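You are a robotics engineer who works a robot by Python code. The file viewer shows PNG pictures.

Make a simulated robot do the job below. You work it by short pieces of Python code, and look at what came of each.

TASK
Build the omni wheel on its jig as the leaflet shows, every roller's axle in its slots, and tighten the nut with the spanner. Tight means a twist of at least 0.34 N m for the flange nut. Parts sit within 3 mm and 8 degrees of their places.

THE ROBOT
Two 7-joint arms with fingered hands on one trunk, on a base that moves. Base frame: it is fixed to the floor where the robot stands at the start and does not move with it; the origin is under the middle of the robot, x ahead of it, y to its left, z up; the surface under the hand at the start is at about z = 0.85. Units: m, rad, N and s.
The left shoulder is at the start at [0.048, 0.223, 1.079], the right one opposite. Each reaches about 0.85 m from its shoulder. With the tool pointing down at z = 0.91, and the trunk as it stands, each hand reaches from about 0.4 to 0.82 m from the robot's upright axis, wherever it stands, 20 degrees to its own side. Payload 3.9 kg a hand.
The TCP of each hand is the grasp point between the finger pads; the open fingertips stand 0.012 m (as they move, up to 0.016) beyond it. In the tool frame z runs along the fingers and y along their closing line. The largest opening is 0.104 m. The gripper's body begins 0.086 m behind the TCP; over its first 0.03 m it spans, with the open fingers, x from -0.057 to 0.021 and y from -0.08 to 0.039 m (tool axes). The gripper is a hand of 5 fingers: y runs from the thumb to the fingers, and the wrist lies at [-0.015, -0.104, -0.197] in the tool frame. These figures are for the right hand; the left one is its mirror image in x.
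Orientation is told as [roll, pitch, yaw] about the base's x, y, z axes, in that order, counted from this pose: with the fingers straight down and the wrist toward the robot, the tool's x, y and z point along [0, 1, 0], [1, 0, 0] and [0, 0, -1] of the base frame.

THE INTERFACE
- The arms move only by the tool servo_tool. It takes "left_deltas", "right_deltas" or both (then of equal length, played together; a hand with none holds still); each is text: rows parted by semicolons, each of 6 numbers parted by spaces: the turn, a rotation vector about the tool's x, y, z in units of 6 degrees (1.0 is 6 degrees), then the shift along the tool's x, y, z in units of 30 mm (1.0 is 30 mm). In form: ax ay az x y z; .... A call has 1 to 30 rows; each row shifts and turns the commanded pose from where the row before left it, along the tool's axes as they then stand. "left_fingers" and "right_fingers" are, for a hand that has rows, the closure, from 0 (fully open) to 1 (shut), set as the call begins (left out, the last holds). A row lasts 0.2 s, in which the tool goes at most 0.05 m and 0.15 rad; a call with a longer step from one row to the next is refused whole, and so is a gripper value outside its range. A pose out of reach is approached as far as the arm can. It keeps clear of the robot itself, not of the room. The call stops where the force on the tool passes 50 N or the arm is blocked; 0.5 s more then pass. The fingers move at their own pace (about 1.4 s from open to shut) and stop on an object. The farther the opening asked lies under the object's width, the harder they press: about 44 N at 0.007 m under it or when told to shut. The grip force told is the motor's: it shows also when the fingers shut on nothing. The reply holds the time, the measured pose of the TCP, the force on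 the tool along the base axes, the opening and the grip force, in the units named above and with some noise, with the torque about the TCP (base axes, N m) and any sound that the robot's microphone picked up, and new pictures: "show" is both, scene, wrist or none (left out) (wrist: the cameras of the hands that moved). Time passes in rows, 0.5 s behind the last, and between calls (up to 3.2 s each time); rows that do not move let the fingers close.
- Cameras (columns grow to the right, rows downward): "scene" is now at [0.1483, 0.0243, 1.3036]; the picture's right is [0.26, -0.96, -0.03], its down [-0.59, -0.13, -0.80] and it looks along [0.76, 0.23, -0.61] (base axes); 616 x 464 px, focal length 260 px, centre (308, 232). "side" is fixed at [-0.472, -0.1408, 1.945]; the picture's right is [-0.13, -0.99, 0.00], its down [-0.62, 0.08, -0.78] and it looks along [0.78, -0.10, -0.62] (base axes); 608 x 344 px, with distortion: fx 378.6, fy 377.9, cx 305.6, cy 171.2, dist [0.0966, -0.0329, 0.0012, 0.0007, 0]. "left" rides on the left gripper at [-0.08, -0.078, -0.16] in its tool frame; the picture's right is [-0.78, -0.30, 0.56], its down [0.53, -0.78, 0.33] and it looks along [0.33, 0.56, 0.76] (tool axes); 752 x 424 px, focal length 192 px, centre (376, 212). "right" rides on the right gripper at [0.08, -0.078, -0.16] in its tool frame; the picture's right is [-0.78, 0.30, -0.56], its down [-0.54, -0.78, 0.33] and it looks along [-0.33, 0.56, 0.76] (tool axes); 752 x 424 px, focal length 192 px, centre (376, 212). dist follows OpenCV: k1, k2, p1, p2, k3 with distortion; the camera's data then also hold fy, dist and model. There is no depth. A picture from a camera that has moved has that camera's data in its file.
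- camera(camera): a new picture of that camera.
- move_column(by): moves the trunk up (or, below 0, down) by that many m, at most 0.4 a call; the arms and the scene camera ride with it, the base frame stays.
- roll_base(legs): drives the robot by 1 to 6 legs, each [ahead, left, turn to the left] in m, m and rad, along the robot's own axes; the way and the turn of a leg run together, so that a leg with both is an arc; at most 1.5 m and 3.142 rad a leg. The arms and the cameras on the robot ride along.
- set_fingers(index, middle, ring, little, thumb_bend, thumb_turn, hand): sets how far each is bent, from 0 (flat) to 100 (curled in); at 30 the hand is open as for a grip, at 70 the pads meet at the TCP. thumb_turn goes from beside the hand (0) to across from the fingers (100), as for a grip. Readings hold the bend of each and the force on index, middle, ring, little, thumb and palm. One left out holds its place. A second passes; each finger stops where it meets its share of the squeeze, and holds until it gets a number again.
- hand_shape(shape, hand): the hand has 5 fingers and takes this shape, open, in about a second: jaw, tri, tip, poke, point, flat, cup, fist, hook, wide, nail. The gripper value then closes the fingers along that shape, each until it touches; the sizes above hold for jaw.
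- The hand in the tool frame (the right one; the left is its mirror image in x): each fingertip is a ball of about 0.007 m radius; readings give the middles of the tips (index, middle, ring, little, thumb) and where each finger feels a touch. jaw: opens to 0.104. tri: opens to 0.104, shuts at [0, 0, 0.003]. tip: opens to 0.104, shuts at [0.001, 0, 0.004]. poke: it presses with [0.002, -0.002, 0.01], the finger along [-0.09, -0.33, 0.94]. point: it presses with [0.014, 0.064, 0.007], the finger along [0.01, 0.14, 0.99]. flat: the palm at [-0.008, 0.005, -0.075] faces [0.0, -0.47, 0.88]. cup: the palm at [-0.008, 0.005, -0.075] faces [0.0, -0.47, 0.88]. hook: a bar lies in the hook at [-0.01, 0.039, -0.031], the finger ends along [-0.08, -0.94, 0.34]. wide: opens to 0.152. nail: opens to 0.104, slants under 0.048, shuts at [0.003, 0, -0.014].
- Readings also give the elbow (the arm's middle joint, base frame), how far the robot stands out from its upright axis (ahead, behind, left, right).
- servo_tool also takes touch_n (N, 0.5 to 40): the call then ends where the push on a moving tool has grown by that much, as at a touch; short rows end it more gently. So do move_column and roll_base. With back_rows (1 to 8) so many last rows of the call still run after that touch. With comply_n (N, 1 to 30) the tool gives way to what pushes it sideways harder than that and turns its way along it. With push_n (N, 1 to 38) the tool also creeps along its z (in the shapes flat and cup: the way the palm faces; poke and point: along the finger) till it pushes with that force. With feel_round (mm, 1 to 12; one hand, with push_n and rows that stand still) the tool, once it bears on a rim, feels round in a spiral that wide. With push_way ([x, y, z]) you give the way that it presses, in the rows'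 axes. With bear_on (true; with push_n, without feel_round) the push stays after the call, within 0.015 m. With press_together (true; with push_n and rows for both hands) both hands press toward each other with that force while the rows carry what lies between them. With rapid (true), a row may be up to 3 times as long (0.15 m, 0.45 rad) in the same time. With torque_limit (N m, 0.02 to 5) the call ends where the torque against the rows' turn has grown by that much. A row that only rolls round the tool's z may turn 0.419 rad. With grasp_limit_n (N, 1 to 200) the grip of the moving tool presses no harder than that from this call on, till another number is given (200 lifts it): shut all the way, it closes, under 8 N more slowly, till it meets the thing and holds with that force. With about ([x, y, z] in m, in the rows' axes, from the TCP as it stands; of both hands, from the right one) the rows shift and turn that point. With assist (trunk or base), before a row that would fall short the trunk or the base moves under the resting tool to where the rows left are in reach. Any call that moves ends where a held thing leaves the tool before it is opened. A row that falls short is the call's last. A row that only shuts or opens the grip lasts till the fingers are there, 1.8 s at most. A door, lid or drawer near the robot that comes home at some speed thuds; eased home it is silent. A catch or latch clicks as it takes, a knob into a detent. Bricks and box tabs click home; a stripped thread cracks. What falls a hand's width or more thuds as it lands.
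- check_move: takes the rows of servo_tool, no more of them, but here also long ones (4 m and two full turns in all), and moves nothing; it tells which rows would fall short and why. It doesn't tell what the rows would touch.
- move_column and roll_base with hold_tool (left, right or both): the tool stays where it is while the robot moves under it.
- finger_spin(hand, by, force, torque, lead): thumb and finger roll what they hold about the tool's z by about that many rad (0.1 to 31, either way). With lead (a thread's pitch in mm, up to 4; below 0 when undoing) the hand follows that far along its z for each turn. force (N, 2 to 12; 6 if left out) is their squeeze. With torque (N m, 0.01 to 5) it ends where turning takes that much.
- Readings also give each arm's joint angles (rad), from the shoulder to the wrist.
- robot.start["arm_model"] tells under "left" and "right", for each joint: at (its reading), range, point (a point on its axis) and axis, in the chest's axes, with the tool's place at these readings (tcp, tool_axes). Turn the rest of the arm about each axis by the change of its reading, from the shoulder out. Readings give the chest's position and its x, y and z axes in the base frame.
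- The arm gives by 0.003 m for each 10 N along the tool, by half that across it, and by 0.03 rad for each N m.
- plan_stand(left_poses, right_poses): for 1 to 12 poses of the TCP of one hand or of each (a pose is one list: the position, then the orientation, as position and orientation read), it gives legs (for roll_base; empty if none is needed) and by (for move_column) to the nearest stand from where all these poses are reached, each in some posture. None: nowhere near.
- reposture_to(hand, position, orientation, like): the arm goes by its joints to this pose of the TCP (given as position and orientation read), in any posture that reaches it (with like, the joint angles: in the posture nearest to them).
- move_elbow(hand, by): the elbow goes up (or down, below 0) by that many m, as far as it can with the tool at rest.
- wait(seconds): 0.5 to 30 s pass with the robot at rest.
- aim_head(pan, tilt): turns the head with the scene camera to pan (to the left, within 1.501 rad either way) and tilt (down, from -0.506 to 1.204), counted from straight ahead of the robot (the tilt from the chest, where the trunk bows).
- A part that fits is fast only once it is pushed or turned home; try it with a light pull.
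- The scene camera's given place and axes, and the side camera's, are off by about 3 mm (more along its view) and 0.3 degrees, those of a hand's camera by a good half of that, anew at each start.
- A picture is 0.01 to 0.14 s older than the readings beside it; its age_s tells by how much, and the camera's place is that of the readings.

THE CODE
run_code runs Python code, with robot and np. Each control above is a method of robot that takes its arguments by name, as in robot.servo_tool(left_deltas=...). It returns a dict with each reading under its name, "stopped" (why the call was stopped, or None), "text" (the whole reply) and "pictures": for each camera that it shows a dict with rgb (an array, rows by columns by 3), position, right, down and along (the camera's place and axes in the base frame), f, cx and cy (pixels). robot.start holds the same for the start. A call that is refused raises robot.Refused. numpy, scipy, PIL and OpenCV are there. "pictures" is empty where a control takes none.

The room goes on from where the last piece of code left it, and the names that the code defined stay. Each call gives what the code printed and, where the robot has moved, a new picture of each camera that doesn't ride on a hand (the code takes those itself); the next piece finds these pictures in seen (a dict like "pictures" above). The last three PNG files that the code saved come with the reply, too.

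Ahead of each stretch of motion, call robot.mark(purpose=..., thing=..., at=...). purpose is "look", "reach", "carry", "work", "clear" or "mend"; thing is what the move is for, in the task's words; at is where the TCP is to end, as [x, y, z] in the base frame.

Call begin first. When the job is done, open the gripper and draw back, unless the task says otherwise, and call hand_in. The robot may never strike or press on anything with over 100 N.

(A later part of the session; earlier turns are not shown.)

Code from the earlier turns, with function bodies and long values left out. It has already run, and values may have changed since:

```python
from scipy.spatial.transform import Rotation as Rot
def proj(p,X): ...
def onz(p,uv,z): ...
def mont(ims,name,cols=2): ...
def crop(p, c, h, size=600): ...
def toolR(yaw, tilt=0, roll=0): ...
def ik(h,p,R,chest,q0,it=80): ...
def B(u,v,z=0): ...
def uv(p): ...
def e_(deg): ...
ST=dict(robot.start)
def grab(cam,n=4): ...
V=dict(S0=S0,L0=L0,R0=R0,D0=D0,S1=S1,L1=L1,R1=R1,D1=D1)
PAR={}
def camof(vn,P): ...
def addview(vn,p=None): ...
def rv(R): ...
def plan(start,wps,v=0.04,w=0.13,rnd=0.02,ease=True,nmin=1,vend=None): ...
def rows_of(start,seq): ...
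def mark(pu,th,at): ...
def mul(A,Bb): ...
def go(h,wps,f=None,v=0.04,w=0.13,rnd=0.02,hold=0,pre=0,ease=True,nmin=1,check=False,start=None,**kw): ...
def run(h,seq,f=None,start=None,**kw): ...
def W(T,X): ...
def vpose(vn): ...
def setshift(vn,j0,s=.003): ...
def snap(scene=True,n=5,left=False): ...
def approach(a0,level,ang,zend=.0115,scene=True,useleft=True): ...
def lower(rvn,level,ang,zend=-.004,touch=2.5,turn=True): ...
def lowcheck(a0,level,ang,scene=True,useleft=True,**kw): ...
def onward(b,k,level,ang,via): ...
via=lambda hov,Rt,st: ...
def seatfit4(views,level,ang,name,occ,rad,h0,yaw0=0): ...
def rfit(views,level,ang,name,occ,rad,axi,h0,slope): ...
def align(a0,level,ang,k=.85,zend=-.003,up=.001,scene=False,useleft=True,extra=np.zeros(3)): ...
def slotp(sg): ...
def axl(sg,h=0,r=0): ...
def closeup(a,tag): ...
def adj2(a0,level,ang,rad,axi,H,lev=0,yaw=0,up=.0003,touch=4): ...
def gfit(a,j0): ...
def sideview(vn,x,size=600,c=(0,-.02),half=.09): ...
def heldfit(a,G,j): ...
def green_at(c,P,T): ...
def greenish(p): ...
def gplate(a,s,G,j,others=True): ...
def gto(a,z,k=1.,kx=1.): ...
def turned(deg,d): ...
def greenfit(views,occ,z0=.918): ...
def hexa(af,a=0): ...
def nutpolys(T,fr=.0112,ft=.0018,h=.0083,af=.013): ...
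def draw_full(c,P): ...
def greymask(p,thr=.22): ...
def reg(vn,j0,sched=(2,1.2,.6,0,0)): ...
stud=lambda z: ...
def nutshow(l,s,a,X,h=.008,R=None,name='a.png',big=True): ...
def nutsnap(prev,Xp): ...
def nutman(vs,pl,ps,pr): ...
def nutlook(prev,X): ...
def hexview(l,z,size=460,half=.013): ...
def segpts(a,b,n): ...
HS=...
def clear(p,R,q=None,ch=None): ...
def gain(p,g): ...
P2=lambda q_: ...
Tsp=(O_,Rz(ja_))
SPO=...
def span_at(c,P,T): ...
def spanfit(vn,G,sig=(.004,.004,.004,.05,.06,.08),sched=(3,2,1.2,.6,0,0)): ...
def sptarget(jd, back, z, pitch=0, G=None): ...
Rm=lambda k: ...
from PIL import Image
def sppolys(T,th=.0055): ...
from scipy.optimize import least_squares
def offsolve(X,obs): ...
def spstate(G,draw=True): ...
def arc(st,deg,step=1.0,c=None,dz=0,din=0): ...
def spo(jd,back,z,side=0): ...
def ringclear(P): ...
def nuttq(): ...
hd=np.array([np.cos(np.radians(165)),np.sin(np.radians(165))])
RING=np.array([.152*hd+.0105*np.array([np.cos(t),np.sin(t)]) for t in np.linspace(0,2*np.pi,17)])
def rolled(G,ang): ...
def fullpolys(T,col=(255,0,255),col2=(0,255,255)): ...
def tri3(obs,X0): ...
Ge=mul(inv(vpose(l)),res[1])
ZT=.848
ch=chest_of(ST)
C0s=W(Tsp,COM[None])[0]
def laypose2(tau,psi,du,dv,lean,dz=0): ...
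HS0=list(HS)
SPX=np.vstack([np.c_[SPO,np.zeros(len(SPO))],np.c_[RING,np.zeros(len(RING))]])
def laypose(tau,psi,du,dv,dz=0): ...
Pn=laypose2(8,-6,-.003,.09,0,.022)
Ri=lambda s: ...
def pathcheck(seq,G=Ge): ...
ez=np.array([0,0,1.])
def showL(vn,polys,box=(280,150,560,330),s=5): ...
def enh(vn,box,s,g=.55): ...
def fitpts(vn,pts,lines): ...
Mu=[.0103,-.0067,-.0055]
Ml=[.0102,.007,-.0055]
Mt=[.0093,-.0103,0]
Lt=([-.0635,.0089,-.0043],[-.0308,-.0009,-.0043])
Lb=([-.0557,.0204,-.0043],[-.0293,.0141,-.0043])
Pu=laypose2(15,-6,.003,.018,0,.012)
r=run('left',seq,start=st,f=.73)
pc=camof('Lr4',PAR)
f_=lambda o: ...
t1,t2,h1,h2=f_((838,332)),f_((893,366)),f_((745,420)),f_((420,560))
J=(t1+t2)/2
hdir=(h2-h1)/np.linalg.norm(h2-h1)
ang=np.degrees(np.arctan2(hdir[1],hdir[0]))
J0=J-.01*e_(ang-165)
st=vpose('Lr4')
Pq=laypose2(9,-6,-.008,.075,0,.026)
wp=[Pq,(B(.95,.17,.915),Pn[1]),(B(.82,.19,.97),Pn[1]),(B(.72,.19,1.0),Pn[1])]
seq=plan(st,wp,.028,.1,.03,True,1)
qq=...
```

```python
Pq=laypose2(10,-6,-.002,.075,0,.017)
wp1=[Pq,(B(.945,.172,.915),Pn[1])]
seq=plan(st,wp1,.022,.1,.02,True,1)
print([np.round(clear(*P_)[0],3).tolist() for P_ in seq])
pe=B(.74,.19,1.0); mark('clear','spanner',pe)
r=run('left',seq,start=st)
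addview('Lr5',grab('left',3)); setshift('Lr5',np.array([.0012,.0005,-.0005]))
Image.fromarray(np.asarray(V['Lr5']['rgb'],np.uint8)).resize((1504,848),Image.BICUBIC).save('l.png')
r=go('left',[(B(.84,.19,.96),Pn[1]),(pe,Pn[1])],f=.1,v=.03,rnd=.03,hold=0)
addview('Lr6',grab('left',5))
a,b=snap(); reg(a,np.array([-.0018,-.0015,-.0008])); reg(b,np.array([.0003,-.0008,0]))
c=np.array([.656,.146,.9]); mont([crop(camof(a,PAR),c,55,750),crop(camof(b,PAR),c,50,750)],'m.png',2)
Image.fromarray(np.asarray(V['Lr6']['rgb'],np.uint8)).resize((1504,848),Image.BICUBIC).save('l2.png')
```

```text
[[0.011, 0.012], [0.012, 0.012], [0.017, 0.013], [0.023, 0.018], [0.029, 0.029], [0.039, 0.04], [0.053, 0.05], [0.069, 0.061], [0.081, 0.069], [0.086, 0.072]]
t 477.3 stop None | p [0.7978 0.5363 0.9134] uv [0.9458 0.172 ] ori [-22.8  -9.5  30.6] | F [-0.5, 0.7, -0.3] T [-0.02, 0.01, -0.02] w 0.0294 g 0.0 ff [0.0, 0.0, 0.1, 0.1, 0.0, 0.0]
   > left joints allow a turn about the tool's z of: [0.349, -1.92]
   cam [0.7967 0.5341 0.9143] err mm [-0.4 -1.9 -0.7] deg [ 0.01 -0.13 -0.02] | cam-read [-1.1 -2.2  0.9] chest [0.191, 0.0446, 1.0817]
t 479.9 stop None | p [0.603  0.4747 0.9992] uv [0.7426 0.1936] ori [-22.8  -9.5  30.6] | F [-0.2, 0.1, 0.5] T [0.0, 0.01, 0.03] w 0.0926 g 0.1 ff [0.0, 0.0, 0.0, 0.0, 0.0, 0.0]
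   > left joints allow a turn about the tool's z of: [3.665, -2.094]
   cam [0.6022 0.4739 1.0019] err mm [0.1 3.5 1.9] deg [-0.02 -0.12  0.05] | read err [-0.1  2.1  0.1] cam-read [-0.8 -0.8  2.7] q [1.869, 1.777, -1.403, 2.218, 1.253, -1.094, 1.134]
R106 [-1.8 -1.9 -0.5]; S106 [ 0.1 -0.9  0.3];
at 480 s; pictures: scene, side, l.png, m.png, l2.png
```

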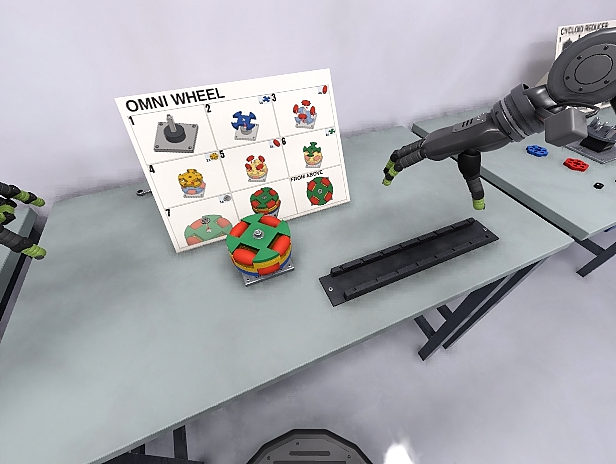

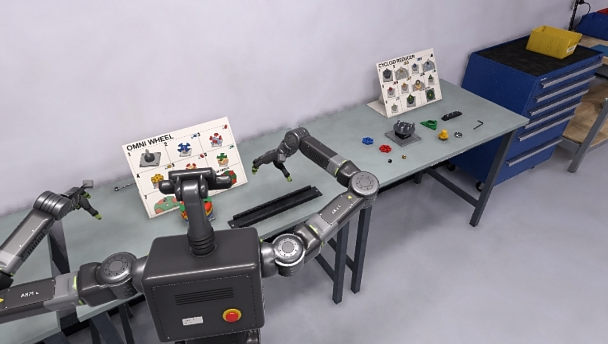

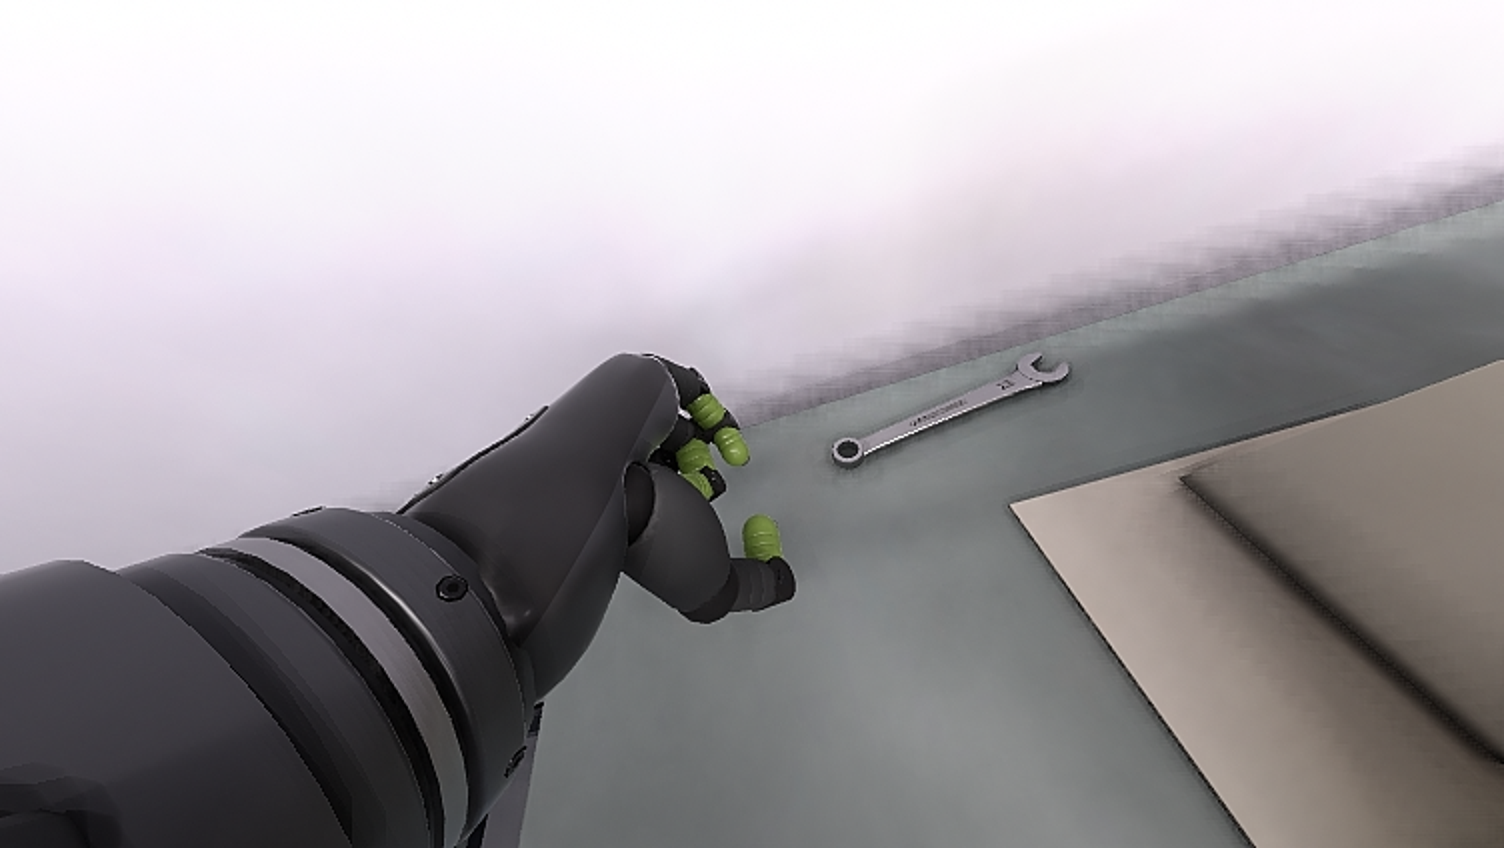

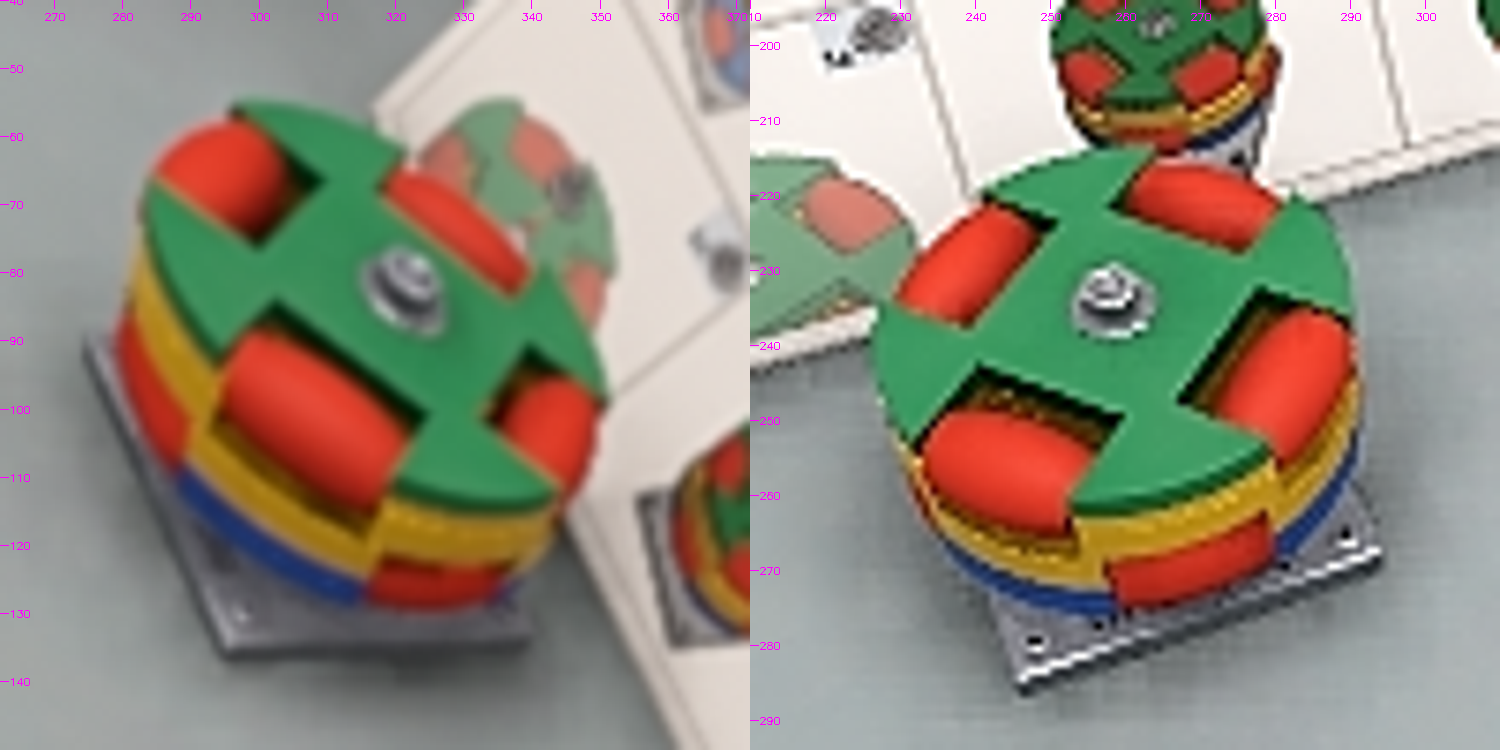

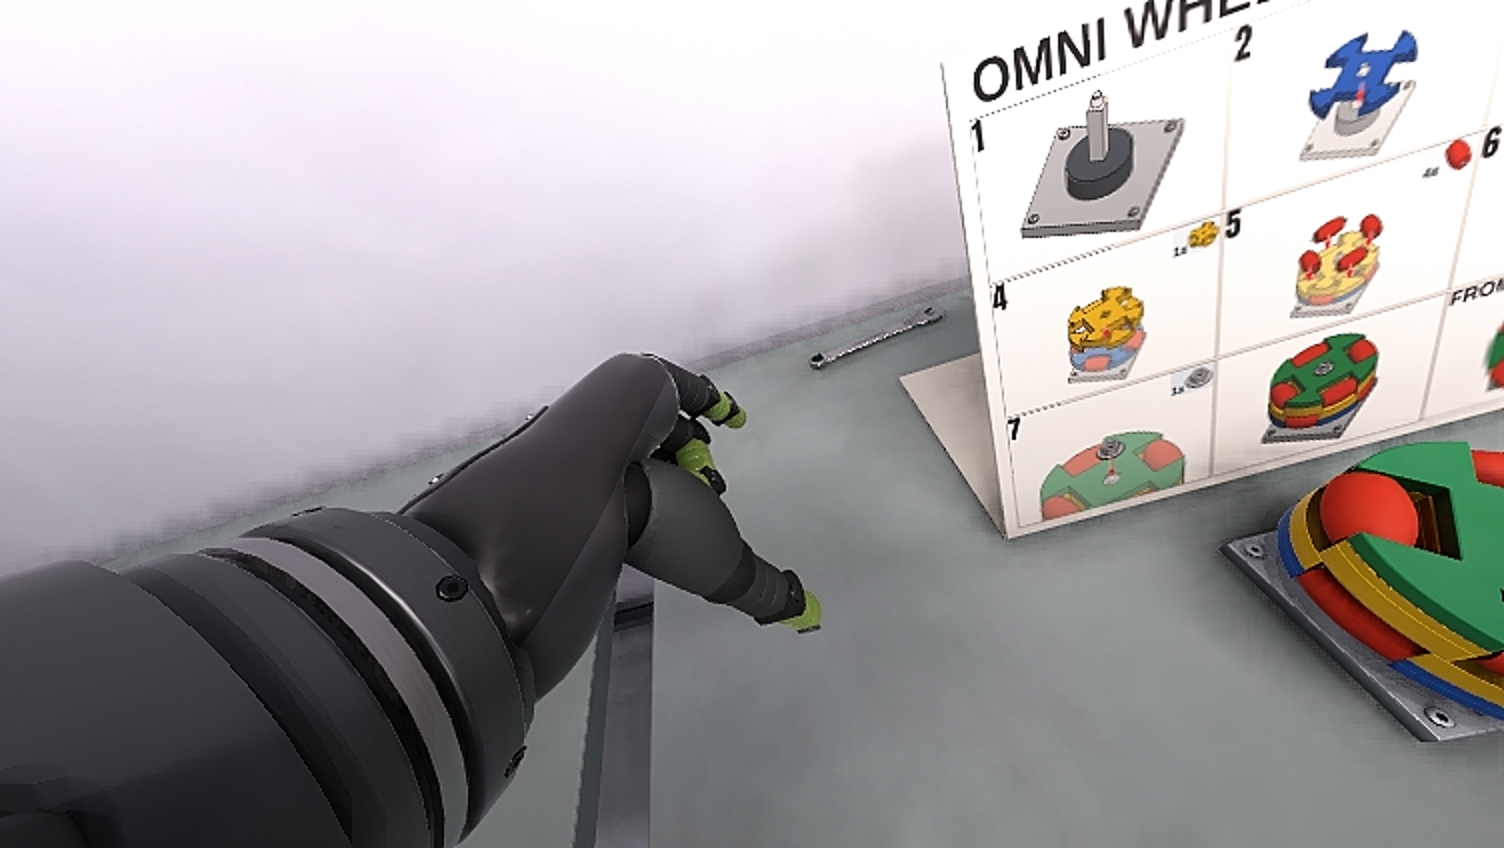

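Request:
hand_in()

```text
Handed in.
```

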